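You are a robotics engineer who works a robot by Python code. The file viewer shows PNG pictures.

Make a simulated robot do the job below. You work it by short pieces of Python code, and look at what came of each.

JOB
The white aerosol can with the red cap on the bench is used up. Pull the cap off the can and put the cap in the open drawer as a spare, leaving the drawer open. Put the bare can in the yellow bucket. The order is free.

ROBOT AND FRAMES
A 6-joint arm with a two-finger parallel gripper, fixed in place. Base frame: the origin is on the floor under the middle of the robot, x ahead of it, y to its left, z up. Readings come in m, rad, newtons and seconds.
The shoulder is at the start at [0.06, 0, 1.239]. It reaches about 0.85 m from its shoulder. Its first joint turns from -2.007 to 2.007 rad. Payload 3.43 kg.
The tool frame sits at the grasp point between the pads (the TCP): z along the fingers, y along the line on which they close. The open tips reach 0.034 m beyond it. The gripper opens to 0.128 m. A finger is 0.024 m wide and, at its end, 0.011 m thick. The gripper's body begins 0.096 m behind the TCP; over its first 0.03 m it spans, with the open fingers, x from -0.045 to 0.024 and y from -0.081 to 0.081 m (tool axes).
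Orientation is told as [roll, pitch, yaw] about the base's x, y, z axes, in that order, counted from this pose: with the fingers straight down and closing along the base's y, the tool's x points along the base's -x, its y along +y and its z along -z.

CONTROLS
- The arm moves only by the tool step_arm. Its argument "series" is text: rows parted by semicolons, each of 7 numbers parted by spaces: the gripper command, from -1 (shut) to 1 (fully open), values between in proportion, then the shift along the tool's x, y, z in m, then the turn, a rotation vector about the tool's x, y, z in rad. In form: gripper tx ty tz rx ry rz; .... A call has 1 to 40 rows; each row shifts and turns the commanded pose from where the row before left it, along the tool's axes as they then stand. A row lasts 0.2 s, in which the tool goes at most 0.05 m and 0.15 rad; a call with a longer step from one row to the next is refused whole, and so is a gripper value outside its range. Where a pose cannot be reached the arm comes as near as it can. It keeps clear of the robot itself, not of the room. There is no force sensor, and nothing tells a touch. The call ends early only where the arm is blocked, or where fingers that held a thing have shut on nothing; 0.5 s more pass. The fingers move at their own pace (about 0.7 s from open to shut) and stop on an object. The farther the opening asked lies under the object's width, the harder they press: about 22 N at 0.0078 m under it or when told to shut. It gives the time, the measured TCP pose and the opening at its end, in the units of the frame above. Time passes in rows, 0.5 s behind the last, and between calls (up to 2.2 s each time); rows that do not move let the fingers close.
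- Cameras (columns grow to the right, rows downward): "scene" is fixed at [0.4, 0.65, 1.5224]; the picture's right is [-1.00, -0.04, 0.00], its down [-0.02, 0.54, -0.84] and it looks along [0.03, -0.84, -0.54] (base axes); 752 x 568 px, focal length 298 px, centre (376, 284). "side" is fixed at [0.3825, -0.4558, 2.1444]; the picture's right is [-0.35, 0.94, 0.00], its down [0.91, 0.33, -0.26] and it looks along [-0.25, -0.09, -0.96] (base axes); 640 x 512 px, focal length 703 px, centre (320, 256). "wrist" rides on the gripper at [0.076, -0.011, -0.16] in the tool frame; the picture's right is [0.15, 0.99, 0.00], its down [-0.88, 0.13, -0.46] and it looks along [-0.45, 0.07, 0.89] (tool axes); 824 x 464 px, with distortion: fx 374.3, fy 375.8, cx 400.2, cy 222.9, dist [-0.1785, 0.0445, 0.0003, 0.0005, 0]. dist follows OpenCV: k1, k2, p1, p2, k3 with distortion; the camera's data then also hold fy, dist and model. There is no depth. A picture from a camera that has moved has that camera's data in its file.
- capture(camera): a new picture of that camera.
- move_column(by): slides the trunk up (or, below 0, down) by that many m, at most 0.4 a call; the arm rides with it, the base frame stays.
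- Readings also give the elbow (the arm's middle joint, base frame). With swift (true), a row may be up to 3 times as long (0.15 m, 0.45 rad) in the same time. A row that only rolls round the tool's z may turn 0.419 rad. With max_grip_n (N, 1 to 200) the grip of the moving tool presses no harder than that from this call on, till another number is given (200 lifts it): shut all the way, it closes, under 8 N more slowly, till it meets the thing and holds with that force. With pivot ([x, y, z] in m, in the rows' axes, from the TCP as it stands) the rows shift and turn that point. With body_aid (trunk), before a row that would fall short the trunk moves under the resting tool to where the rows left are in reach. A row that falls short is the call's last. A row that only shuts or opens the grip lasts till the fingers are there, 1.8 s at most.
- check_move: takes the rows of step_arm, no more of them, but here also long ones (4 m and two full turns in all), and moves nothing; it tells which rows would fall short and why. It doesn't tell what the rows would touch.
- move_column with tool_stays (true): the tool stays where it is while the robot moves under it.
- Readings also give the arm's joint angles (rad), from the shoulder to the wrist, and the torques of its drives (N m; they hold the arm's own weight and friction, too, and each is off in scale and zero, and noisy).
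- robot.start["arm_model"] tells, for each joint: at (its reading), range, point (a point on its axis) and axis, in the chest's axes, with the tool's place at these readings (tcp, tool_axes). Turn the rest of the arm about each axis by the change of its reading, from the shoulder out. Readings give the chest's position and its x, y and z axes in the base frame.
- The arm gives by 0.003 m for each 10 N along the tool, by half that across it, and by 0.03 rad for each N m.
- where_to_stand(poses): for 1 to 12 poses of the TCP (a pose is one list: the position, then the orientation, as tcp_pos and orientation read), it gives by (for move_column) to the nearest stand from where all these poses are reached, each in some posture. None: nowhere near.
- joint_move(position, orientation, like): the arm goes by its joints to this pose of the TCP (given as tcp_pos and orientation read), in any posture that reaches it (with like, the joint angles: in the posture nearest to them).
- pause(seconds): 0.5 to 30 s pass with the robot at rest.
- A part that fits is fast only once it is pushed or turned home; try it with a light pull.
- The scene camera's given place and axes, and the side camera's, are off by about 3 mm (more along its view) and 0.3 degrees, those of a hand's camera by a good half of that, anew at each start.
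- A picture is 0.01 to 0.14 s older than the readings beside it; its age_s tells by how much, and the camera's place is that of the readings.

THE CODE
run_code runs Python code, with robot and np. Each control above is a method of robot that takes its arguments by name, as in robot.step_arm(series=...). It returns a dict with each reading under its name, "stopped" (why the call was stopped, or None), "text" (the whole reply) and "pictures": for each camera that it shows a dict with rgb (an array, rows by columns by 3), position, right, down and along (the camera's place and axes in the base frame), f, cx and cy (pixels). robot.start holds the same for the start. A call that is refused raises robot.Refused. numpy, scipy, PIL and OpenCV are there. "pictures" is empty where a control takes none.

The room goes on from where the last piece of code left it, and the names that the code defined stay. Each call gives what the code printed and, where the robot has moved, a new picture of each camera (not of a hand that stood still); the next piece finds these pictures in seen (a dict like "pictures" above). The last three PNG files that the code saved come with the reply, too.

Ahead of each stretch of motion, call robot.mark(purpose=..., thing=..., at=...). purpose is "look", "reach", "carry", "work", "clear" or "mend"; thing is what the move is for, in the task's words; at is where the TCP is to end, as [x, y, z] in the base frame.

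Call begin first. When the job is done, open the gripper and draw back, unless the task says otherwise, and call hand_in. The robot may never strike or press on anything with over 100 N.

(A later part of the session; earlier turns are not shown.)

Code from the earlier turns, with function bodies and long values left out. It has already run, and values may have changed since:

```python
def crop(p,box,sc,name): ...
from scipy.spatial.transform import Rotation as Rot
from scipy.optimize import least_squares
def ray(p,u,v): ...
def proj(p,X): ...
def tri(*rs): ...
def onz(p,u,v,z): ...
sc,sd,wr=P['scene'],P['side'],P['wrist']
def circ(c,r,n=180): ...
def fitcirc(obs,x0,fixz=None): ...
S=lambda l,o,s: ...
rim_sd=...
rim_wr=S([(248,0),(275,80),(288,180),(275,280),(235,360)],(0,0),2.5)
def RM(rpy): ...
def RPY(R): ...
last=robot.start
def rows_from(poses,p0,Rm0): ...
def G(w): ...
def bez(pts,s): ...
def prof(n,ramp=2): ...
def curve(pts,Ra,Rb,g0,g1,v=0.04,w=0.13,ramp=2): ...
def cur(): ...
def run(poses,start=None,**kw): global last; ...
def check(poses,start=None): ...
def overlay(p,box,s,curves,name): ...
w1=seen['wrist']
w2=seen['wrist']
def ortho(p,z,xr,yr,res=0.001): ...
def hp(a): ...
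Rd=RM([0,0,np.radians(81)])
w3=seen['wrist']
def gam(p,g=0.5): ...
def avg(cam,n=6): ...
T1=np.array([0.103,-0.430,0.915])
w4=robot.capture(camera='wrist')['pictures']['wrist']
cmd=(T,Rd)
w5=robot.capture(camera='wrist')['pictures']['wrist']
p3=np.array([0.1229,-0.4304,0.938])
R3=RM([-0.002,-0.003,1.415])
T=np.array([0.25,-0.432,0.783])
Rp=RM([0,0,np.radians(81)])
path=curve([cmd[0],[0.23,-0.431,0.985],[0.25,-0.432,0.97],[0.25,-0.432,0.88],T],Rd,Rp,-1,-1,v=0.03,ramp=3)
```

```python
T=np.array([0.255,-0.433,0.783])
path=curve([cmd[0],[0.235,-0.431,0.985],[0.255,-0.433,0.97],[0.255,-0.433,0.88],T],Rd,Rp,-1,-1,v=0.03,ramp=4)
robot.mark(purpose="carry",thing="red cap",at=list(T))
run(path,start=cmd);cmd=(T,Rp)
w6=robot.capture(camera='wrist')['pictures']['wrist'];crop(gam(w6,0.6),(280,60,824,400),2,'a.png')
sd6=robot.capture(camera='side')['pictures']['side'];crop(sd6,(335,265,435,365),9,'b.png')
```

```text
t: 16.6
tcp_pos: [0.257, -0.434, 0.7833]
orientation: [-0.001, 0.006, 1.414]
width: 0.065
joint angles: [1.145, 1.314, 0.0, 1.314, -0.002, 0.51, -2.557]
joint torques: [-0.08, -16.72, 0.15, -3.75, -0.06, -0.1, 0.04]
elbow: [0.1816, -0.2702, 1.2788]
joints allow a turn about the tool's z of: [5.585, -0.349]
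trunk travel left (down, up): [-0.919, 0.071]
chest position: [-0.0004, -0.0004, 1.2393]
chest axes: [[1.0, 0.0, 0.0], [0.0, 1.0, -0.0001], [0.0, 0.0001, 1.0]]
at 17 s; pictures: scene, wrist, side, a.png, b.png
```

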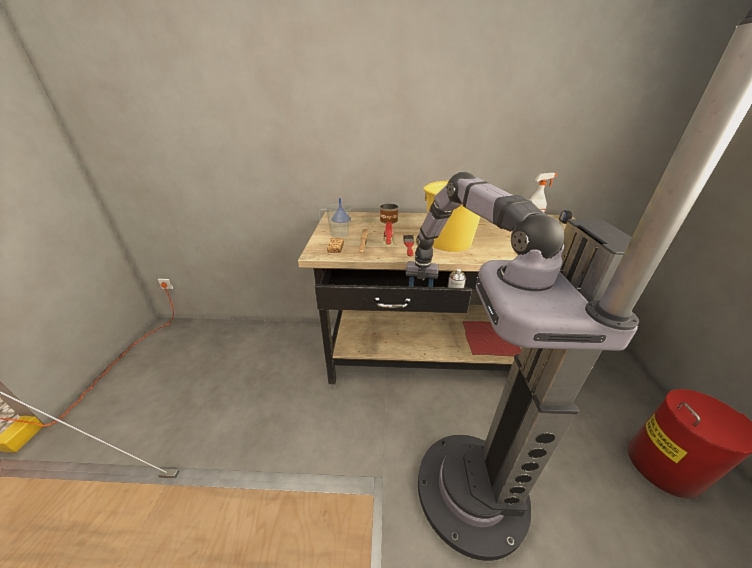

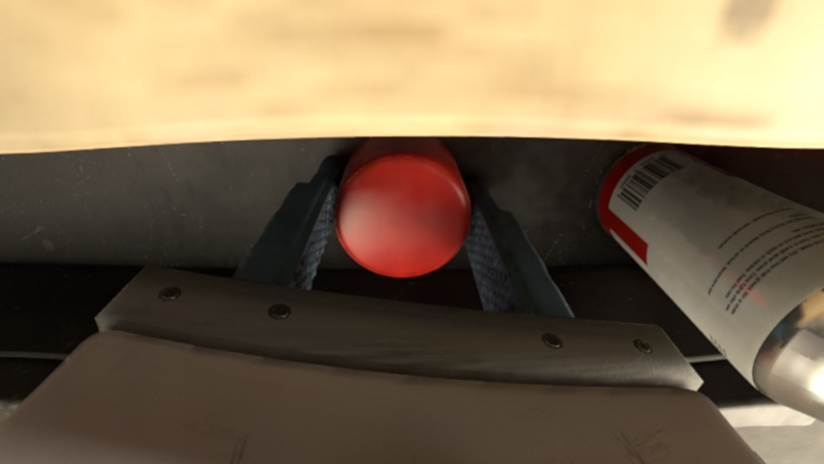

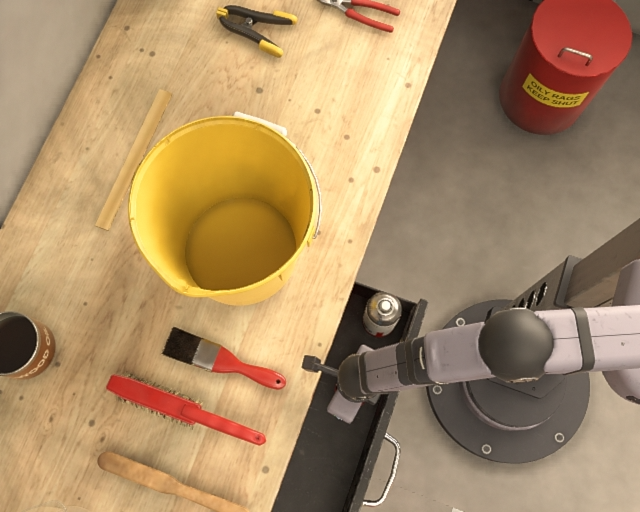

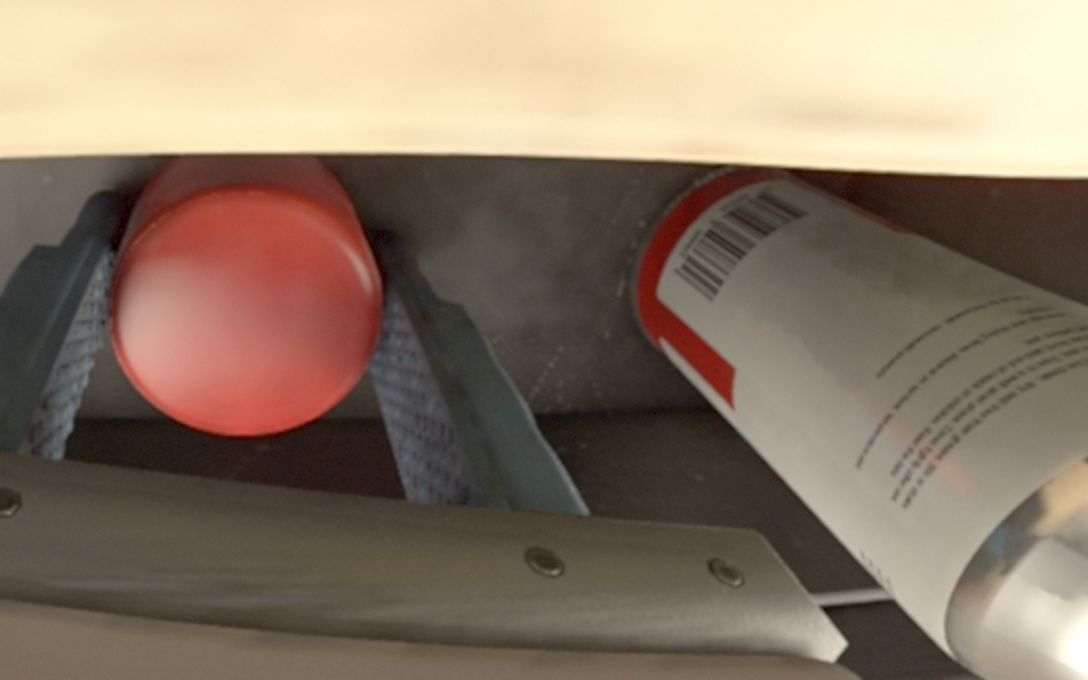

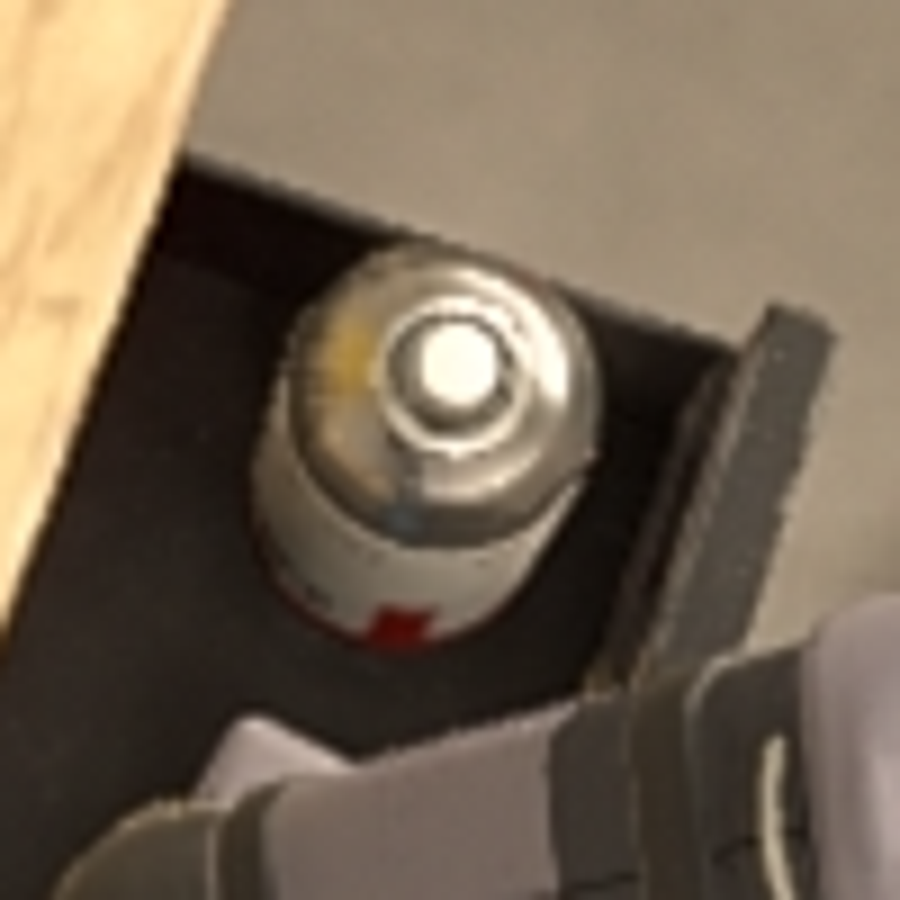

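```python
b6=S([(630,280),(636,245),(660,210),(700,180),(735,168),(640,325)],(280,60),2)
b5=S([(350,180),(280,200),(240,235),(420,197),(470,245)],(310,40),4)
b4=S([(310,144),(240,163),(185,220),(390,168),(440,215)],(310,60),4)
print('bottom',fitcirc([(w6,b6),(w5,b5),(w4,b4)],[0.108,-0.43,0.74,0.033]))
t6=S([(946,625),(960,575),(1000,520),(1050,475),(1080,455),(960,665)],(280,60),2)
t5=S([(345,272),(270,288),(210,333),(180,380),(420,289),(480,345)],(310,40),4)
print('top',fitcirc([(w6,t6),(w5,t5)],[0.108,-0.43,0.865,0.033]))
print('nozzle',onz(sd6,335+458/9,265+367/9,0.905),'rim c',onz(sd6,335+445/9,265+393/9,0.868))
for z in (0.73,0.735,0.74,0.745): print(z,onz(w6,560,266,z),onz(w6,330,269,z),onz(w6,60,263,z),onz(w3,250,177.5,z))
# bucket rim again with the closer wrist pictures
crop(w1,(240,0,740,110),2.4,'a.png');crop(w2,(180,0,824,130),2,'b.png')
```

```text
bottom (array([ 0.1086, -0.4294,  0.7469,  0.0327]), array([ 0.1,  1.6,  0.5, -0.9, -1.3, -1.3,  0.7,  1. ,  1.8,  1.2,  2. ,
       -0.8, -0.7, -0.5, -1.3, -0.4]))
top (array([ 0.1093, -0.4301,  0.8703,  0.0315]), array([-1.3, -0.7, -0.2,  0.7,  1.1,  1.4, -0.1, -0.3, -0.4,  0.1,  0.3,
       -0.8]))
nozzle [ 0.1116 -0.4298  0.905 ] rim c [ 0.1096 -0.4298  0.868 ]
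0.73 [ 0.1458 -0.3679  0.73  ] [ 0.3064 -0.3678  0.73  ] [ 0.5299 -0.3695  0.73  ] [ 0.2863 -0.3746  0.73  ]
0.735 [ 0.1484 -0.3712  0.735 ] [ 0.3052 -0.3711  0.735 ] [ 0.5235 -0.3728  0.735 ] [ 0.284  -0.3764  0.735 ]
0.74 [ 0.151  -0.3745  0.74  ] [ 0.3041 -0.3745  0.74  ] [ 0.5171 -0.3762  0.74  ] [ 0.2818 -0.3782  0.74  ]
0.745 [ 0.1536 -0.3779  0.745 ] [ 0.3029 -0.3778  0.745 ] [ 0.5107 -0.3795  0.745 ] [ 0.2796 -0.38    0.745 ]
at 17 s; pictures: a.png, b.png
```

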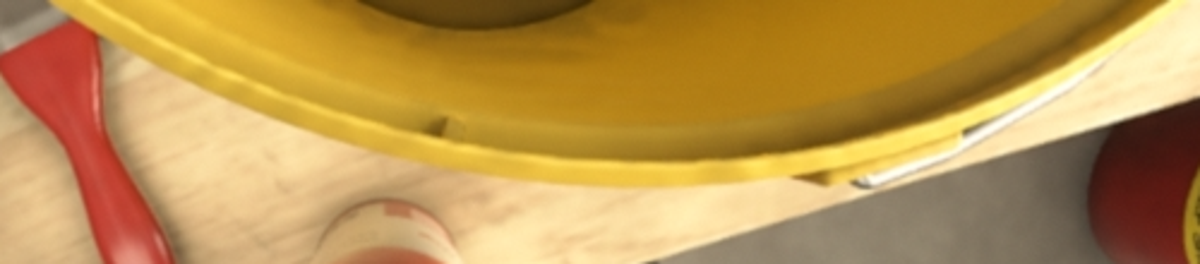

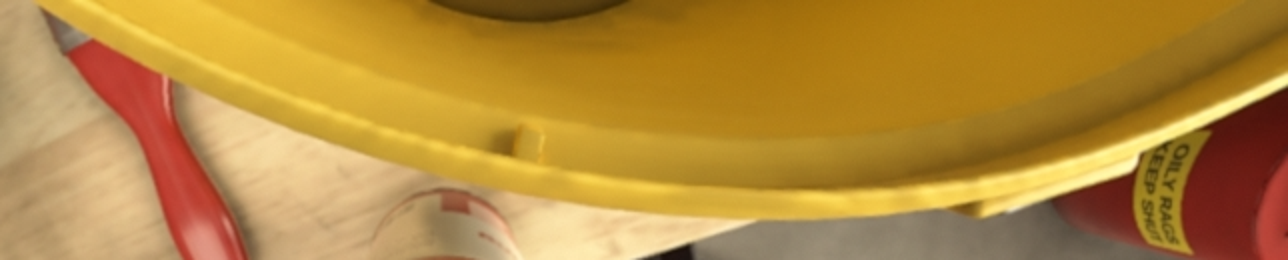

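```python
am=robot.start['arm_model'];CH=np.array([-0.0004,-0.0005,1.2393])
def fk(q):
    R=np.eye(3);t=np.zeros(3);pts=[]
    for i in range(7):
        p=np.array(am['point'][i]);pts.append(R@p+t+CH)
        Ri=Rot.from_rotvec(np.array(am['axis'][i])*(q[i]-am['at'][i])).as_matrix()
        t=R@(p-Ri@p)+t;R=R@Ri
    return R@np.array(am['tcp'])+t+CH,R@np.array(am['tool_axes']).T,pts
def ik(p,Rm,q0):
    def f(q):
        a,B,_=fk(q);return np.r_[a-p,0.3*Rot.from_matrix(B.T@Rm).as_rotvec(),q[2]]
    r=least_squares(f,q0);return r.x,np.linalg.norm(r.fun)
def RT(yaw,th): return RM([0,np.radians(th),np.radians(yaw)])
qn=np.array(last['joint angles']);print(fk(qn)[0],RT(90,30)[:,2])
rim_w1=S([(55,0),(150,62),(300,128),(450,168),(620,187),(780,180),(1130,38)],(240,0),2.4)
rim_w2=S([(42,0),(170,78),(350,152),(550,201),(760,220),(930,209),(1250,105)],(180,0),2)
print('rim',fitcirc([(sd,rim_sd),(wr,rim_wr),(w1,rim_w1),(w2,rim_w2)],[0.1,-0.714,1.15,0.14]))
can=np.array([0.109,-0.430,0.871])
for th in (25,30):
  for yaw in (40,45,50,55,60,65):
    Rr=RT(yaw,th);h=np.array([np.cos(np.radians(yaw)),np.sin(np.radians(yaw)),0]);pp=can+0.007*h
    q=qn
    for g,a,B in curve([cmd[0],cmd[0]+[0,0,0.2],pp-0.15*Rr[:,2],pp],cmd[1],Rr,0,0): q,e=ik(a,B,q)
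    print(th,yaw,q.round(2),round(e,4))
for th in (25,30):
  for yaw in (55,65,75):
    Rr=RT(yaw,th)
    for x in (0.09,0.10,0.11):
        # wrist at 0.595 from the shoulder
        wx=x-0.251*Rr[0,2];wz=1.027-0.251*Rr[2,2];wy=-np.sqrt(0.595**2-(wx-0.06)**2-(wz-1.239)**2)
        pp=np.array([wx,wy,wz])+0.251*Rr[:,2];q,e=ik(pp,Rr,[1.5,1.2,0,0.6,0,1.0,-2.7]);print(th,yaw,pp.round(3),q.round(2),round(e,4))
```

```text
[ 0.2561944  -0.43437908  0.78314786] [-1.11022302e-16 -5.00000000e-01 -8.66025404e-01]
rim (array([ 0.0995, -0.7122,  1.1552,  0.1406]), array([ 1.3,  1.8,  0.5,  0.4, -0.4, -2.8, -2.8, -1.8, -2.4, -1.2, -0.4,
        1. ,  2.4,  2.4,  2.4,  1.5, -0.3, -3.1, -2.4, -3.3, -4.3, -4.4,
       -3.2, -3.4,  0.5,  2.8,  3.1,  2.1,  1.6,  1.9,  4.4]))
25 40 [ 1.21  0.96  0.    1.9  -1.28  0.43 -0.68] 0.0
25 45 [ 1.22  0.95 -0.    1.93 -1.42  0.4  -0.63] 0.0
25 50 [ 1.23  0.94 -0.    1.97 -1.57  0.37 -0.57] 0.0
25 55 [ 1.24  0.93 -0.    2.   -1.74  0.35 -0.5 ] 0.0
25 60 [ 1.26  0.93  0.    2.03 -1.92  0.34 -0.42] 0.0
25 65 [ 1.28  0.92 -0.    2.06 -2.1   0.33 -0.34] 0.0
30 40 [ 1.16  0.99  0.    1.9  -1.41  0.51 -0.51] 0.0
30 45 [ 1.17  0.98  0.    1.95 -1.56  0.48 -0.45] 0.0
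30 50 [ 1.18  0.96 -0.    1.99 -1.72  0.46 -0.38] 0.0
30 55 [ 1.2   0.96 -0.    2.03 -1.89  0.45 -0.3 ] 0.0
30 60 [ 1.22  0.95  0.    2.06 -2.06  0.45 -0.23] 0.0
30 65 [ 1.24  0.94 -0.    2.1  -2.23  0.45 -0.17] 0.0
25 55 [ 0.09  -0.675  1.027] [ 1.42  1.25 -0.    0.59 -0.35  1.01 -2.23] 0.0
25 55 [ 0.1   -0.673  1.027] [ 1.4   1.25 -0.    0.59 -0.36  1.02 -2.21] 0.0
25 55 [ 0.11  -0.671  1.027] [ 1.38  1.25 -0.    0.59 -0.36  1.02 -2.2 ] 0.0
25 65 [ 0.09  -0.686  1.027] [ 1.44  1.25 -0.    0.59 -0.28  0.95 -2.46] 0.0
25 65 [ 0.1   -0.685  1.027] [ 1.43  1.25 -0.    0.59 -0.29  0.95 -2.44] 0.0
25 65 [ 0.11  -0.683  1.027] [ 1.41  1.25  0.    0.59 -0.29  0.96 -2.42] 0.0
25 75 [ 0.09  -0.694  1.027] [ 1.47  1.25  0.    0.59 -0.19  0.9  -2.69] 0.0
25 75 [ 0.1   -0.693  1.027] [ 1.46  1.25 -0.    0.59 -0.2   0.91 -2.67] 0.0
25 75 [ 0.11  -0.692  1.027] [ 1.44  1.25  0.    0.59 -0.21  0.91 -2.65] 0.0
30 55 [ 0.09  -0.689  1.027] [ 1.4   1.27  0.    0.59 -0.45  0.95 -2.16] 0.0
30 55 [ 0.1   -0.687  1.027] [ 1.38  1.27 -0.    0.59 -0.45  0.96 -2.14] 0.0
30 55 [ 0.11  -0.685  1.027] [ 1.36  1.27 -0.    0.59 -0.46  0.97 -2.12] 0.0
30 65 [ 0.09  -0.703  1.027] [ 1.43  1.27  0.    0.59 -0.36  0.87 -2.39] 0.0
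30 65 [ 0.1   -0.701  1.027] [ 1.41  1.27 -0.    0.59 -0.37  0.88 -2.37] 0.0
30 65 [ 0.11  -0.7    1.027] [ 1.4   1.27  0.    0.59 -0.38  0.88 -2.35] 0.0
30 75 [ 0.09  -0.713  1.027] [ 1.46  1.27 -0.    0.59 -0.25  0.81 -2.65] 0.0
30 75 [ 0.1   -0.712  1.027] [ 1.45  1.27 -0.    0.59 -0.26  0.81 -2.62] 0.0
30 75 [ 0.11  -0.71   1.027] [ 1.43  1.27 -0.    0.59 -0.27  0.82 -2.6 ] 0.0
at 17 s; pictures: none, as the robot has not moved
```

```python
def boxpts(x,y,z,s=0.004):
    g=[np.linspace(a,b,max(2,int((b-a)/s)+1)) for a,b in (x,y,z)];Pp=np.array(np.meshgrid(*g)).reshape(3,-1).T
    m=np.zeros(len(Pp),bool)
    for i,(a,b) in enumerate((x,y,z)): m|=np.isclose(Pp[:,i],a)|np.isclose(Pp[:,i],b)
    return Pp[m]
def hand(w):
    h=w/2;L=[]
    for sg in (1,-1):
        L+=[boxpts((-.012,.012),(h,h+.011),(-.0,.034))*[1,sg,1],boxpts((-.012,.012),(h,h+.017),(-.12,0))*[1,sg,1]]
    L+=[boxpts((-.024,.024),(-.068,.068),(-.145,-.096)),boxpts((-.045,-.024),(-.02,.02),(-.14,-.096)),boxpts((.062,.105),(-.03,.01),(-.19,-.15))]
    L+=[circ([0,0,z],0.037,40) for z in np.arange(-.29,-.14,0.005)]
    return np.vstack(L)
def dbox(X,lo,hi):
    d=np.maximum(np.array(lo)-X,X-np.array(hi));return (np.linalg.norm(np.maximum(d,0),axis=1)+np.minimum(d.max(1),0)).min()
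def dcyl(X,c,r,z0,z1):
    d=np.c_[np.hypot(X[:,0]-c[0],X[:,1]-c[1])-r,np.maximum(z0-X[:,2],X[:,2]-z1)];return (np.linalg.norm(np.maximum(d,0),axis=1)+np.minimum(d.max(1),0)).min()
BC=np.array([0.1,-0.713])
def dbucket(X):
    Q=np.c_[np.hypot(*(X[:,:2]-BC).T),X[:,2]];out=[]
    for a,b in (((0.1,0.9),(0.132,1.155)),((0.132,1.155),(0.143,1.155)),((0.143,1.155),(0.148,1.12))):
        a,b=np.array(a),np.array(b);t=np.clip((Q-a)@(b-a)/((b-a)@(b-a)),0,1);out.append(np.linalg.norm(Q-a-t[:,None]*(b-a),axis=1).min())
    return min(out)
def report(path,q,extra=None,objs=True):
    for g,p,Rm in path:
        H=hand((g+1)*0.064 if g>-1 else 0.066)
        if extra is not None: H=np.vstack([H,extra])
        X=H@Rm.T+p;q,e=ik(p,Rm,q)
        d=dict(bench=dbox(X,(-1,-1.2,.855),(.8,-.497,.895)),front=dbox(X,(.06,-.375,.72),(.69,-.355,.858)),side=dbox(X,(.064,-.9,.73),(.07,-.37,.83)),bucket=dbucket(X))
        if objs: d.update(cap=dcyl(X,(.257,-.434),.033,.74,.796),can=min(dcyl(X,can,.033,.74,.885),dcyl(X,can,.016,.74,.915)))
        print(np.round(p,3),q[[0,1,3,4,5,6]].round(2),round(e,3),{k:int(v*1000) for k,v in d.items() if v<0.06})
Rc=RT(50,27);hc=np.array([np.cos(np.radians(50)),np.sin(np.radians(50)),0]);Gc=can+0.007*hc+[0,0,0.001];Pre=Gc-0.085*Rc[:,2]
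go=G(0.086)
def curve2(pts,rotf,g,v,ramp=2):
    c=curve(pts,np.eye(3),np.eye(3),g,g,v=v,ramp=ramp);f=prof(len(c),ramp);return [(g,p,rotf(x)) for (g,p,_),x in zip(c,f)]
def sl(Ra,Rb,a,b):
    rv=Rot.from_matrix(Ra.T@Rb).as_rotvec();return lambda x:Ra@Rot.from_rotvec(rv*np.clip((x-a)/(b-a),0,1)).as_matrix()
path=curve2([cmd[0],cmd[0]+[0,0,0.12],cmd[0]+[0,0,0.2],Pre-0.07*Rc[:,2],Pre],sl(cmd[1],Rc,0.18,0.95),go,0.023)
report(path+curve([Pre,Gc],Rc,Rc,go,go,v=0.02),qn);check(path+curve([Pre,Gc],Rc,Rc,go,go,v=0.02),cmd)
```

```text
[ 0.255 -0.433  0.79 ] [ 1.15  1.29  1.34  0.    0.51 -2.56] 0.0 {'bench': 29, 'front': 30, 'cap': 7, 'can': 43}
[ 0.255 -0.433  0.805] [ 1.15  1.24  1.37  0.    0.52 -2.56] 0.0 {'bench': 30, 'front': 36, 'cap': 7, 'can': 46}
[ 0.255 -0.433  0.828] [ 1.15  1.18  1.42  0.    0.54 -2.56] 0.0 {'bench': 41, 'front': 36, 'cap': 7, 'can': 51}
[ 0.254 -0.432  0.85 ] [ 1.14  1.1   1.49 -0.05  0.53 -2.47] 0.0 {'bench': 41, 'front': 33, 'cap': 20, 'can': 50}
[ 0.252 -0.431  0.873] [ 1.12  1.02  1.57 -0.13  0.5  -2.33] 0.0 {'bench': 39, 'front': 32, 'cap': 41, 'can': 48}
[ 0.249 -0.429  0.895] [ 1.1   0.95  1.64 -0.22  0.49 -2.18] 0.0 {'bench': 36, 'front': 30, 'can': 47}
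[ 0.243 -0.426  0.916] [ 1.08  0.87  1.72 -0.32  0.48 -2.02] 0.0 {'bench': 36, 'front': 35, 'can': 44}
[ 0.235 -0.421  0.937] [ 1.07  0.8   1.79 -0.43  0.48 -1.86] 0.0 {'bench': 38, 'front': 49, 'can': 43}
[ 0.224 -0.415  0.955] [ 1.06  0.73  1.87 -0.54  0.48 -1.7 ] 0.0 {'bench': 49, 'can': 45}
[ 0.208 -0.407  0.969] [ 1.06  0.66  1.95 -0.66  0.48 -1.54] 0.0 {'can': 44}
[ 0.189 -0.399  0.978] [ 1.06  0.61  2.03 -0.8   0.47 -1.35] 0.0 {'can': 47}
[ 0.168 -0.392  0.977] [ 1.07  0.59  2.11 -0.97  0.46 -1.13] 0.0 {'can': 46}
[ 0.149 -0.39   0.966] [ 1.09  0.62  2.15 -1.18  0.45 -0.88] 0.0 {'can': 41}
[ 0.141 -0.393  0.954] [ 1.1   0.66  2.15 -1.28  0.45 -0.77] 0.0 {'can': 35}
[ 0.138 -0.395  0.948] [ 1.11  0.68  2.14 -1.32  0.44 -0.74] 0.0 {'bench': 54, 'front': 53, 'can': 32}
[ 0.137 -0.397  0.943] [ 1.12  0.7   2.13 -1.34  0.44 -0.72] 0.0 {'bench': 50, 'front': 48, 'can': 30}
[ 0.133 -0.401  0.933] [ 1.13  0.73  2.11 -1.39  0.43 -0.68] 0.0 {'bench': 43, 'front': 38, 'can': 23}
[ 0.128 -0.407  0.917] [ 1.15  0.79  2.09 -1.46  0.42 -0.62] 0.0 {'bench': 35, 'front': 23, 'side': 53, 'can': 12}
[ 0.123 -0.413  0.902] [ 1.17  0.84  2.05 -1.53  0.42 -0.57] 0.0 {'bench': 29, 'front': 10, 'side': 37, 'can': 10}
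[ 0.118 -0.419  0.887] [ 1.19  0.89  2.02 -1.59  0.41 -0.52] 0.0 {'bench': 23, 'front': 9, 'side': 21, 'can': 10}
[ 0.115 -0.423  0.877] [ 1.2   0.93  1.99 -1.62  0.41 -0.5 ] 0.0 {'bench': 19, 'front': 9, 'side': 11, 'can': 10}
[ 0.113 -0.425  0.872] [ 1.21  0.95  1.98 -1.64  0.41 -0.49] 0.0 {'bench': 19, 'front': 9, 'side': 6, 'can': 10}
every row is in reach
at 17 s; pictures: scene, wrist, side
```

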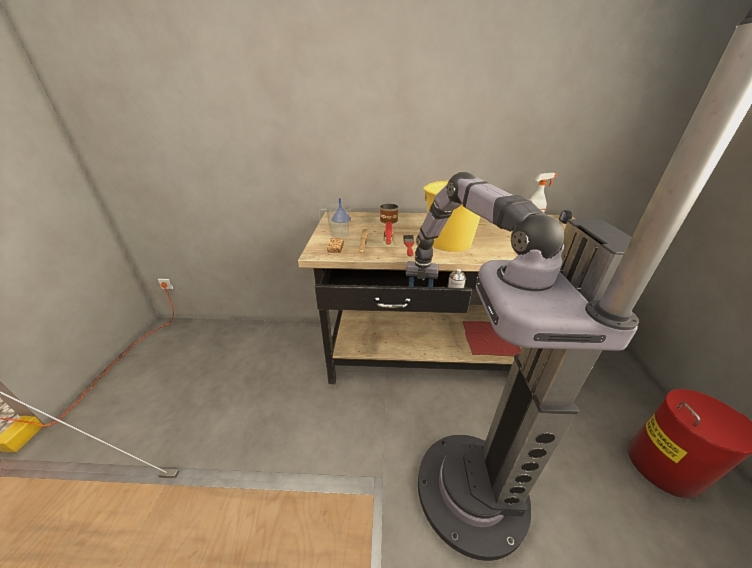

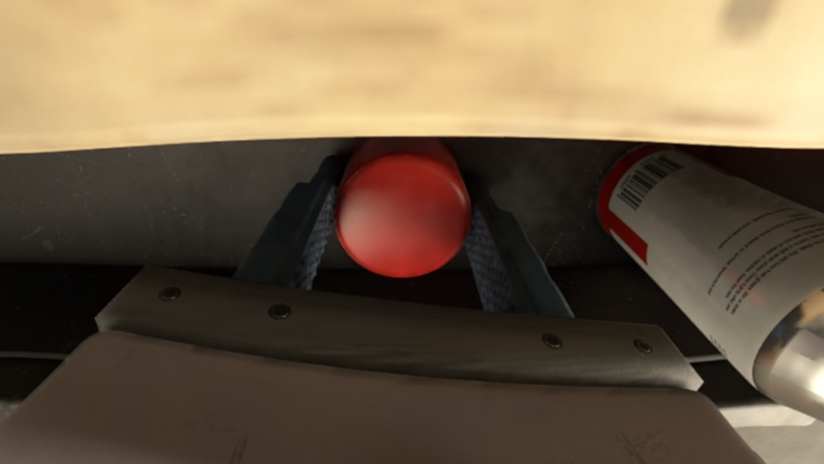

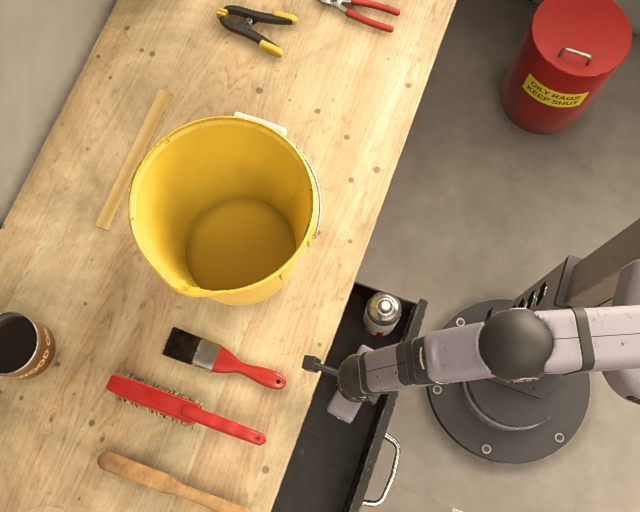

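```python
robot.mark(purpose="clear",thing="red cap",at=list(cmd[0]))
run([(go,cmd[0],cmd[1])],start=cmd)
if last['width']>0.08:
    robot.mark(purpose="reach",thing="bare can",at=list(Gc))
    run(path,start=cmd);cmd=(Pre,Rc)
    w7=robot.capture(camera='wrist')['pictures']['wrist']
    overlay(gam(w7,0.7),(280,50,560,260),3.5,[circ([can[0],can[1],z],0.033) for z in (0.745,0.869)],'a.png')
```

```text
t: 17.1
tcp_pos: [0.2569, -0.4339, 0.7831]
orientation: [-0.001, 0.006, 1.415]
width: 0.0861
joint angles: [1.145, 1.314, 0.0, 1.314, -0.002, 0.508, -2.557]
joint torques: [-0.13, -17.46, 0.04, -3.97, -0.01, 0.0, -0.02]
elbow: [0.1853, -0.2685, 1.2807]
joints allow a turn about the tool's z of: [5.585, -0.349]
trunk travel left (down, up): [-0.919, 0.071]
chest position: [-0.0004, -0.0005, 1.2393]
chest axes: [[1.0, 0.0, 0.0], [0.0, 1.0, 0.0], [0.0, 0.0, 1.0]]
t: 20.5
tcp_pos: [0.1389, -0.396, 0.9493]
orientation: [-0.001, 0.473, 0.87]
width: 0.0861
joint angles: [1.112, 0.682, 0.0, 2.135, -1.312, 0.447, -0.742]
joint torques: [0.0, -12.66, 0.16, -2.96, -0.25, 0.41, 0.04]
elbow: [0.1564, -0.1905, 1.4495]
joints allow a turn about the tool's z of: [3.665, -2.269]
trunk travel left (down, up): [-0.919, 0.071]
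chest position: [-0.0003, -0.0004, 1.2393]
chest axes: [[1.0, 0.0, -0.0001], [0.0, 1.0, 0.0], [0.0001, 0.0, 1.0]]
at 21 s; pictures: scene, wrist, side, a.png
```

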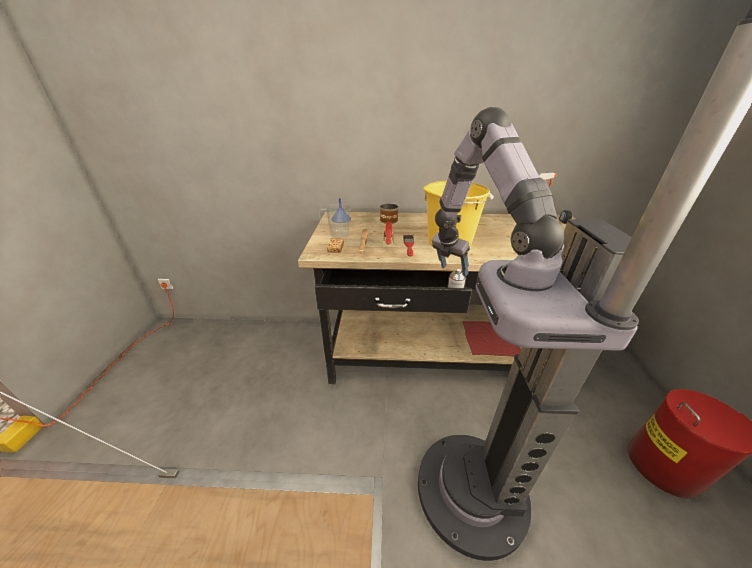

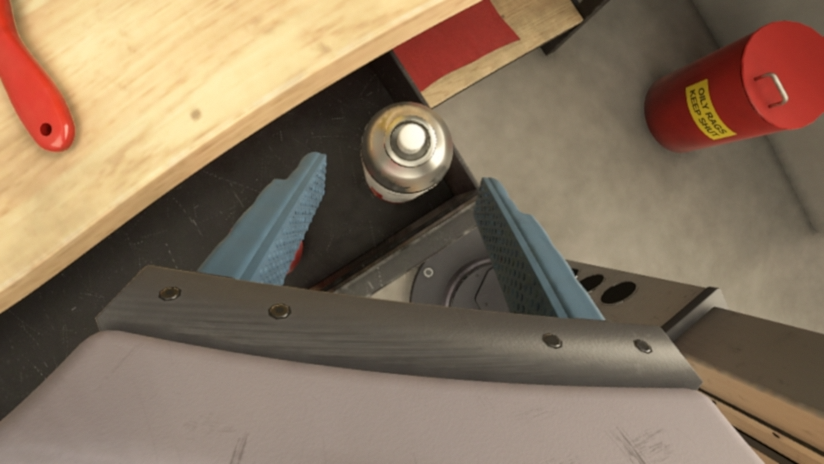

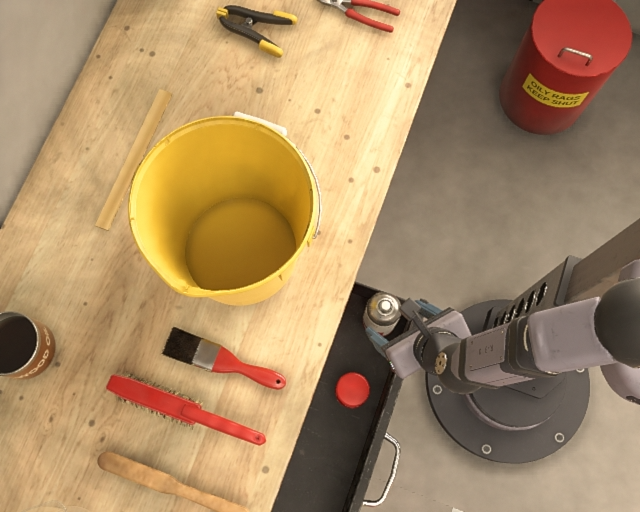

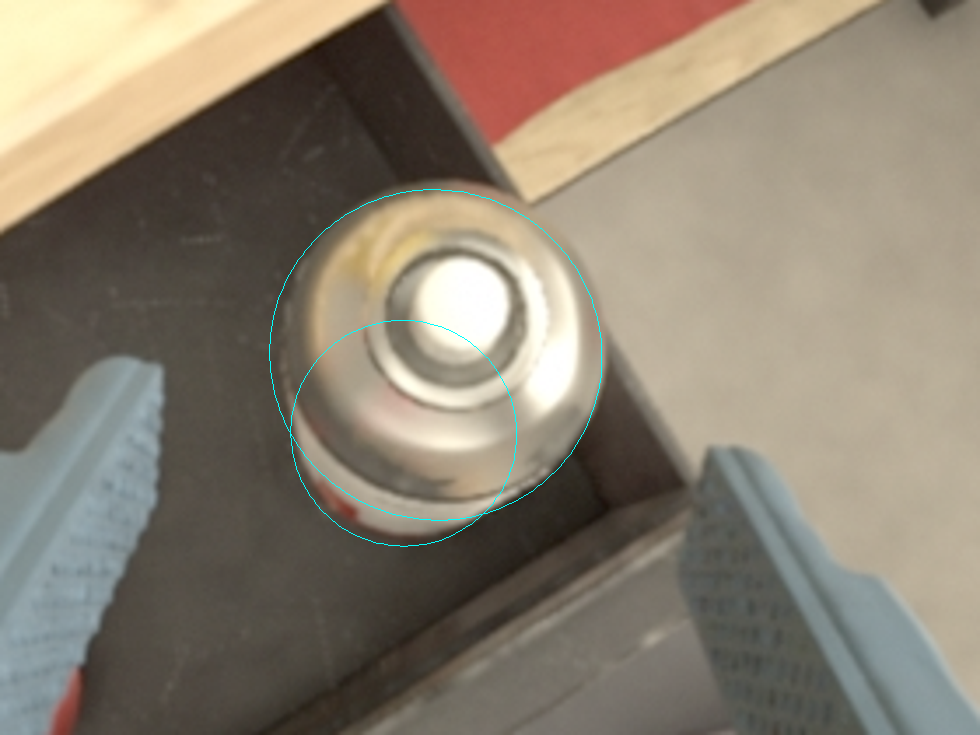

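```python
can=np.array([0.108,-0.4315,0.871]);Gc=can+0.007*hc+[0,0,0.001]
run(curve([Pre,Gc],Rc,Rc,go,G(0.082),v=0.02)+[(G(0.082),Gc,Rc),(-1,Gc,Rc)],start=cmd);cmd=(Gc,Rc)
qn=np.array(last['joint angles']);pg,Rgm=cur()
canpts=(np.vstack([circ([can[0],can[1],z],0.033,36) for z in np.arange(0.743,0.875,0.008)])-pg)@Rgm
Rb=RT(76,27);B=np.array([0.098,-0.700,1.030])
def spline(W,rotf,g,v,ramp=3):
    from scipy.interpolate import make_interp_spline
    W=np.array(W,float);u=np.r_[0,np.cumsum(np.linalg.norm(np.diff(W,axis=0),axis=1))];sp=make_interp_spline(u,W,k=3,bc_type='natural');n=1
    while np.diff(np.r_[0,prof(n,ramp)]).max()*u[-1]>v:n+=1
    return [(g,sp(x*u[-1]),rotf(x)) for x in prof(n,ramp)]
Bh=np.array([0.098,-0.692,1.14])
path=spline([Gc,Gc+[0.002,0,0.11],[0.113,-0.44,1.12],[0.108,-0.49,1.27],[0.102,-0.58,1.318],[0.098,-0.648,1.265],[0.098,-0.678,1.195],Bh],sl(Rc,Rb,0.2,0.8),-1,0.04)
p2=curve([Bh,[0.098,-0.700,1.08],B],Rb,Rb,-1,-1,v=0.022,ramp=3)
report(path+p2,qn,canpts,False);check(path+p2,cmd)
```

```text
t: 23.2
tcp_pos: [0.1118, -0.4262, 0.874]
orientation: [-0.002, 0.471, 0.87]
width: 0.0656
joint angles: [1.22, 0.944, 0.0, 1.976, -1.635, 0.405, -0.499]
joint torques: [-0.38, -14.32, 0.18, -2.89, -0.08, 0.57, -0.06]
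elbow: [0.1468, -0.2414, 1.3843]
joints allow a turn about the tool's z of: [3.491, -2.443]
trunk travel left (down, up): [-0.919, 0.071]
chest position: [-0.0005, -0.0005, 1.2393]
chest axes: [[1.0, 0.0, 0.0001], [0.0, 1.0, 0.0], [-0.0001, 0.0, 1.0]]
[ 0.113 -0.426  0.882] [ 1.21  0.92  1.99 -1.6   0.41 -0.53] 0.0 {'bench': 22, 'front': 20, 'side': 5}
[ 0.113 -0.426  0.901] [ 1.21  0.86  2.02 -1.52  0.41 -0.62] 0.0 {'bench': 23, 'front': 22, 'side': 6}
[ 0.114 -0.425  0.93 ] [ 1.21  0.77  2.05 -1.39  0.41 -0.76] 0.0 {'bench': 25, 'front': 22, 'side': 6}
[ 0.114 -0.426  0.968] [ 1.21  0.65  2.08 -1.2   0.44 -0.97] 0.0 {'bench': 33, 'front': 22, 'side': 10}
[ 0.115 -0.428  1.006] [ 1.21  0.54  2.08 -1.01  0.49 -1.18] 0.0 {'bench': 31, 'front': 30, 'side': 45}
[ 0.114 -0.431  1.044] [ 1.22  0.44  2.08 -0.87  0.53 -1.38] 0.0 {'bench': 33}
[ 0.114 -0.435  1.082] [ 1.23  0.35  2.06 -0.74  0.59 -1.57] 0.0 {}
[ 0.113 -0.44   1.12 ] [ 1.24  0.27  2.02 -0.63  0.66 -1.75] 0.0 {}
[ 0.112 -0.446  1.159] [ 1.26  0.21  1.96 -0.54  0.73 -1.92] 0.0 {}
[ 0.111 -0.454  1.196] [ 1.28  0.17  1.88 -0.47  0.82 -2.06] 0.0 {}
[ 0.11  -0.467  1.233] [ 1.3   0.16  1.76 -0.4   0.9  -2.2 ] 0.0 {'bucket': 59}
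[ 0.108 -0.487  1.266] [ 1.32  0.19  1.6  -0.35  0.99 -2.33] 0.0 {'bucket': 40}
[ 0.106 -0.516  1.296] [ 1.36  0.28  1.39 -0.3   1.09 -2.45] 0.0 {'bucket': 17}
[ 0.104 -0.552  1.315] [ 1.39  0.41  1.15 -0.25  1.19 -2.56] 0.0 {'bucket': 29}
[ 0.101 -0.588  1.316] [ 1.41  0.56  0.9  -0.22  1.26 -2.65] 0.0 {'bucket': 30}
[ 0.099 -0.621  1.297] [ 1.43  0.71  0.71 -0.19  1.29 -2.72] 0.0 {'bucket': 17}
[ 0.098 -0.647  1.266] [ 1.45  0.85  0.57 -0.17  1.28 -2.76] 0.0 {'bucket': 36}
[ 0.098 -0.665  1.232] [ 1.45  0.95  0.5  -0.17  1.25 -2.76] 0.0 {'bucket': 50}
[ 0.098 -0.678  1.196] [ 1.46  1.01  0.51 -0.17  1.19 -2.75] 0.0 {'bucket': 58}
[ 0.098 -0.685  1.168] [ 1.46  1.05  0.52 -0.18  1.13 -2.74] 0.0 {}
[ 0.098 -0.69   1.149] [ 1.46  1.08  0.52 -0.18  1.1  -2.74] 0.0 {}
[ 0.098 -0.692  1.14 ] [ 1.46  1.1   0.52 -0.18  1.08 -2.74] 0.0 {'bucket': 55}
[ 0.098 -0.693  1.135] [ 1.46  1.1   0.53 -0.18  1.07 -2.73] 0.0 {'bucket': 52}
[ 0.098 -0.694  1.126] [ 1.46  1.11  0.54 -0.18  1.05 -2.73] 0.0 {'bucket': 45}
[ 0.098 -0.695  1.113] [ 1.46  1.12  0.56 -0.19  1.02 -2.72] 0.0 {'bucket': 36}
[ 0.098 -0.697  1.094] [ 1.46  1.15  0.58 -0.19  0.98 -2.71] 0.0 {'bucket': 27}
[ 0.098 -0.698  1.076] [ 1.46  1.17  0.59 -0.2   0.94 -2.7 ] 0.0 {'bench': 49, 'bucket': 21}
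[ 0.098 -0.699  1.058] [ 1.46  1.19  0.61 -0.2   0.91 -2.7 ] 0.0 {'bench': 31, 'bucket': 14}
[ 0.098 -0.7    1.044] [ 1.46  1.21  0.61 -0.21  0.88 -2.69] 0.0 {'bench': 17, 'bucket': 10}
[ 0.098 -0.7    1.035] [ 1.46  1.23  0.62 -0.21  0.86 -2.68] 0.0 {'bench': 8, 'bucket': 8}
[ 0.098 -0.7    1.03 ] [ 1.46  1.23  0.62 -0.21  0.85 -2.68] 0.0 {'bench': 3, 'bucket': 7}
every row is in reach
at 23 s; pictures: scene, wrist, side
```

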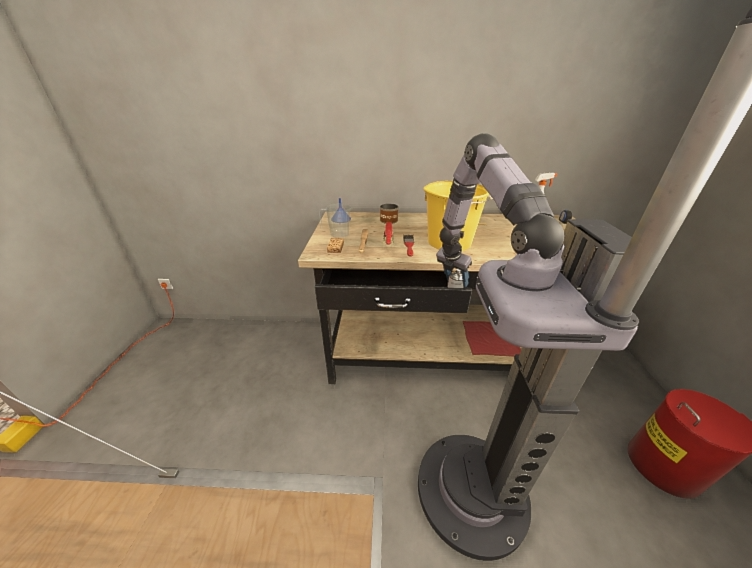

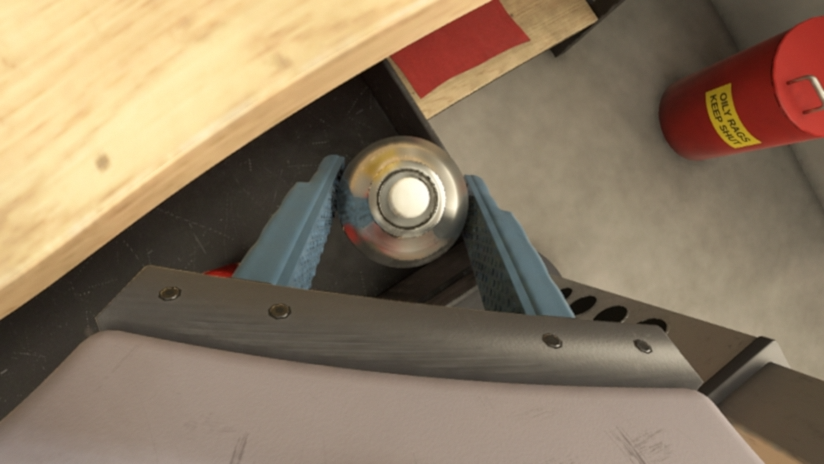

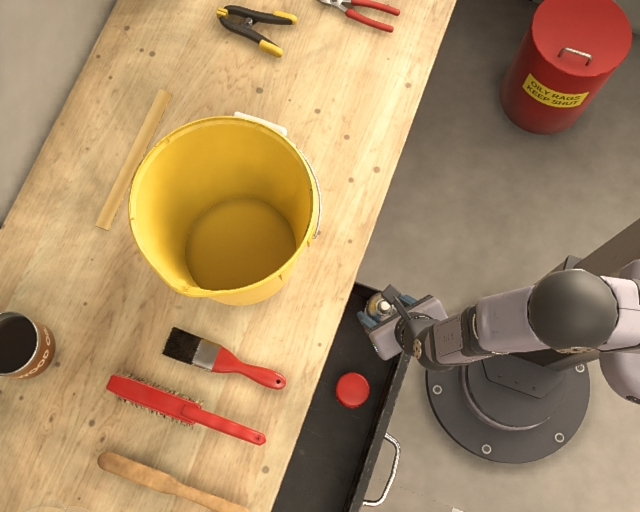

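```python
Rb=RT(78,27);B=np.array([0.099,-0.708,1.031]);Bh=np.array([0.099,-0.700,1.13])
path=spline([Gc,Gc+[0.006,0,0.11],[0.114,-0.436,1.12],[0.108,-0.482,1.28],[0.102,-0.575,1.330],[0.099,-0.645,1.277],[0.099,-0.681,1.20],Bh],sl(Rc,Rb,0.2,0.8),-1,0.04)
p2=curve([Bh,[0.099,-0.708,1.08],B],Rb,Rb,-1,-1,v=0.022,ramp=3)
report(path+p2,qn,canpts,False);check(path+p2,cmd)
```

```text
[ 0.113 -0.426  0.882] [ 1.21  0.92  1.99 -1.6   0.41 -0.53] 0.0 {'bench': 22, 'front': 20, 'side': 6}
[ 0.115 -0.426  0.901] [ 1.21  0.86  2.02 -1.51  0.41 -0.62] 0.0 {'bench': 23, 'front': 22, 'side': 7}
[ 0.117 -0.425  0.929] [ 1.2   0.77  2.05 -1.38  0.42 -0.77] 0.0 {'bench': 25, 'front': 22, 'side': 9}
[ 0.118 -0.426  0.968] [ 1.2   0.65  2.07 -1.18  0.44 -0.97] 0.0 {'bench': 33, 'front': 22, 'side': 13}
[ 0.118 -0.427  1.006] [ 1.2   0.54  2.08 -1.01  0.49 -1.17] 0.0 {'bench': 31, 'front': 29, 'side': 46}
[ 0.117 -0.43   1.044] [ 1.21  0.44  2.08 -0.86  0.54 -1.37] 0.0 {'bench': 34}
[ 0.116 -0.433  1.082] [ 1.22  0.34  2.06 -0.74  0.59 -1.56] 0.0 {}
[ 0.114 -0.436  1.12 ] [ 1.24  0.26  2.03 -0.64  0.66 -1.74] 0.0 {}
[ 0.113 -0.44   1.159] [ 1.25  0.19  1.98 -0.55  0.73 -1.9 ] 0.0 {}
[ 0.111 -0.446  1.198] [ 1.27  0.14  1.9  -0.47  0.82 -2.05] 0.0 {}
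[ 0.11  -0.456  1.234] [ 1.29  0.13  1.79 -0.41  0.91 -2.18] 0.0 {}
[ 0.109 -0.474  1.269] [ 1.32  0.15  1.65 -0.35  1.   -2.31] 0.0 {'bucket': 54}
[ 0.107 -0.501  1.3  ] [ 1.35  0.23  1.45 -0.3   1.09 -2.43] 0.0 {'bucket': 33}
[ 0.104 -0.535  1.323] [ 1.38  0.34  1.21 -0.26  1.19 -2.55] 0.0 {'bucket': 36}
[ 0.102 -0.572  1.33 ] [ 1.41  0.5   0.96 -0.22  1.27 -2.64] 0.0 {'bucket': 44}
[ 0.1   -0.606  1.317] [ 1.43  0.65  0.74 -0.19  1.31 -2.72] 0.0 {'bucket': 31}
[ 0.099 -0.635  1.29 ] [ 1.45  0.8   0.58 -0.16  1.32 -2.78] 0.0 {'bucket': 28}
[ 0.099 -0.658  1.256] [ 1.46  0.92  0.47 -0.15  1.31 -2.81] 0.0 {'bucket': 46}
[ 0.099 -0.674  1.222] [ 1.46  1.01  0.42 -0.15  1.27 -2.81] 0.0 {'bucket': 57}
[ 0.099 -0.685  1.186] [ 1.46  1.07  0.42 -0.15  1.2  -2.8 ] 0.0 {}
[ 0.099 -0.693  1.158] [ 1.46  1.12  0.42 -0.16  1.16 -2.79] 0.0 {}
[ 0.099 -0.698  1.139] [ 1.46  1.16  0.4  -0.16  1.13 -2.79] 0.0 {'bucket': 58}
[ 0.099 -0.7    1.13 ] [ 1.46  1.19  0.38 -0.16  1.13 -2.79] 0.0 {'bucket': 51}
[ 0.099 -0.701  1.125] [ 1.46  1.19  0.39 -0.16  1.12 -2.79] 0.0 {'bucket': 48}
[ 0.099 -0.702  1.115] [ 1.46  1.2   0.4  -0.16  1.09 -2.78] 0.0 {'bucket': 43}
[ 0.099 -0.704  1.1  ] [ 1.46  1.22  0.42 -0.16  1.06 -2.78] 0.0 {'bucket': 36}
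[ 0.099 -0.706  1.081] [ 1.47  1.24  0.44 -0.17  1.02 -2.77] 0.0 {'bench': 54, 'bucket': 29}
[ 0.099 -0.707  1.061] [ 1.47  1.27  0.45 -0.17  0.98 -2.76] 0.0 {'bench': 34, 'bucket': 23}
[ 0.099 -0.708  1.046] [ 1.47  1.29  0.47 -0.17  0.95 -2.76] 0.0 {'bench': 19, 'bucket': 18}
[ 0.099 -0.708  1.036] [ 1.47  1.3   0.47 -0.18  0.93 -2.75] 0.0 {'bench': 9, 'bucket': 16}
[ 0.099 -0.708  1.031] [ 1.47  1.3   0.48 -0.18  0.92 -2.75] 0.0 {'bench': 4, 'bucket': 15}
every row is in reach
at 23 s; pictures: scene, wrist, side
```

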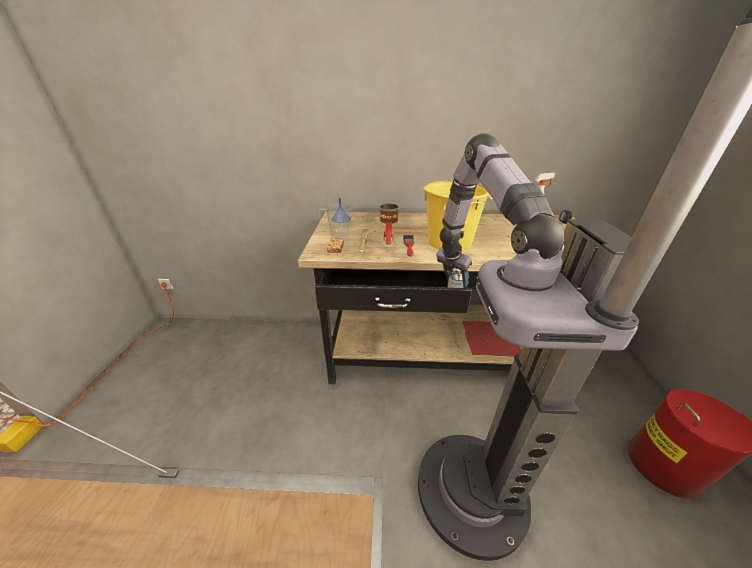

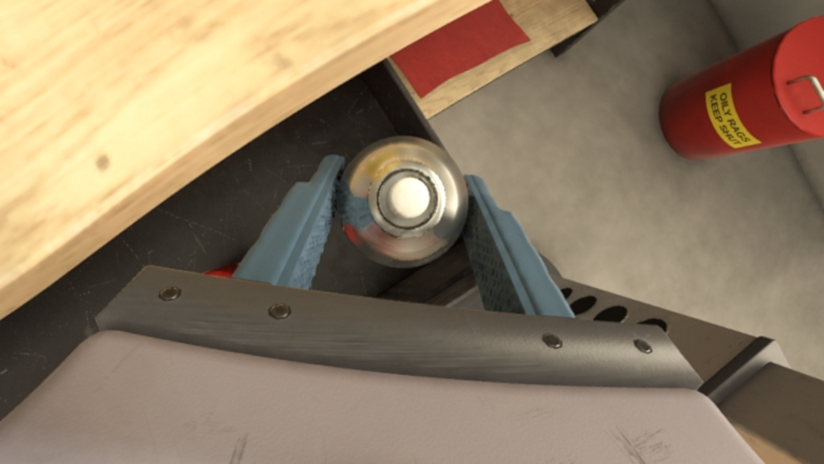

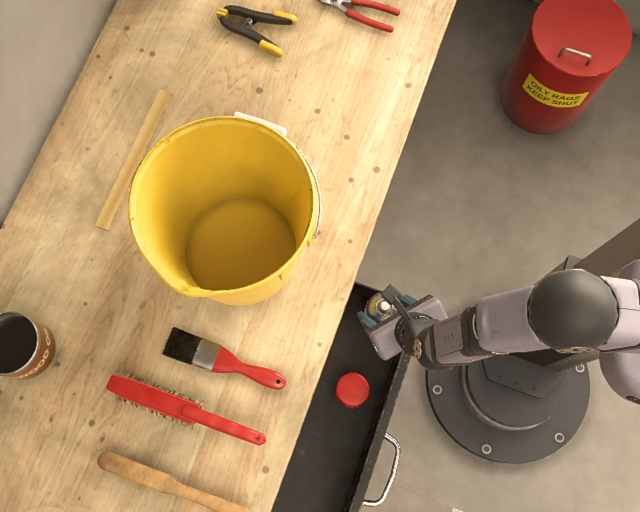

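```python
Bh=np.array([0.099,-0.701,1.09])
path=spline([Gc,Gc+[0.006,0,0.11],[0.114,-0.436,1.12],[0.108,-0.482,1.28],[0.102,-0.575,1.330],[0.099,-0.643,1.277],[0.099,-0.678,1.20],Bh],sl(Rc,Rb,0.2,0.77),-1,0.04)
robot.mark(purpose="carry",thing="bare can",at=list(B))
run(path,start=cmd);cmd=(Bh,Rb)
crop(robot.capture(camera='side')['pictures']['side'],(140,110,380,320),4,'a.png')
crop(robot.capture(camera='scene')['pictures']['scene'],(410,130,520,260),7,'b.png')
```

```text
t: 28.5
tcp_pos: [0.097, -0.7, 1.0921]
orientation: [-0.004, 0.47, 1.358]
width: 0.0656
joint angles: [1.468, 1.169, 0.0, 0.543, -0.166, 0.986, -2.766]
joint torques: [-0.04, -22.29, 0.12, -8.12, -0.24, -0.79, -0.04]
elbow: [0.0874, -0.2848, 1.323]
joints allow a turn about the tool's z of: [5.76, -0.175]
trunk travel left (down, up): [-0.919, 0.071]
chest position: [-0.0003, -0.0007, 1.2393]
chest axes: [[1.0, 0.0, -0.0001], [0.0, 1.0, 0.0002], [0.0001, -0.0002, 1.0]]
at 28 s; pictures: scene, wrist, side, a.png, b.png
```

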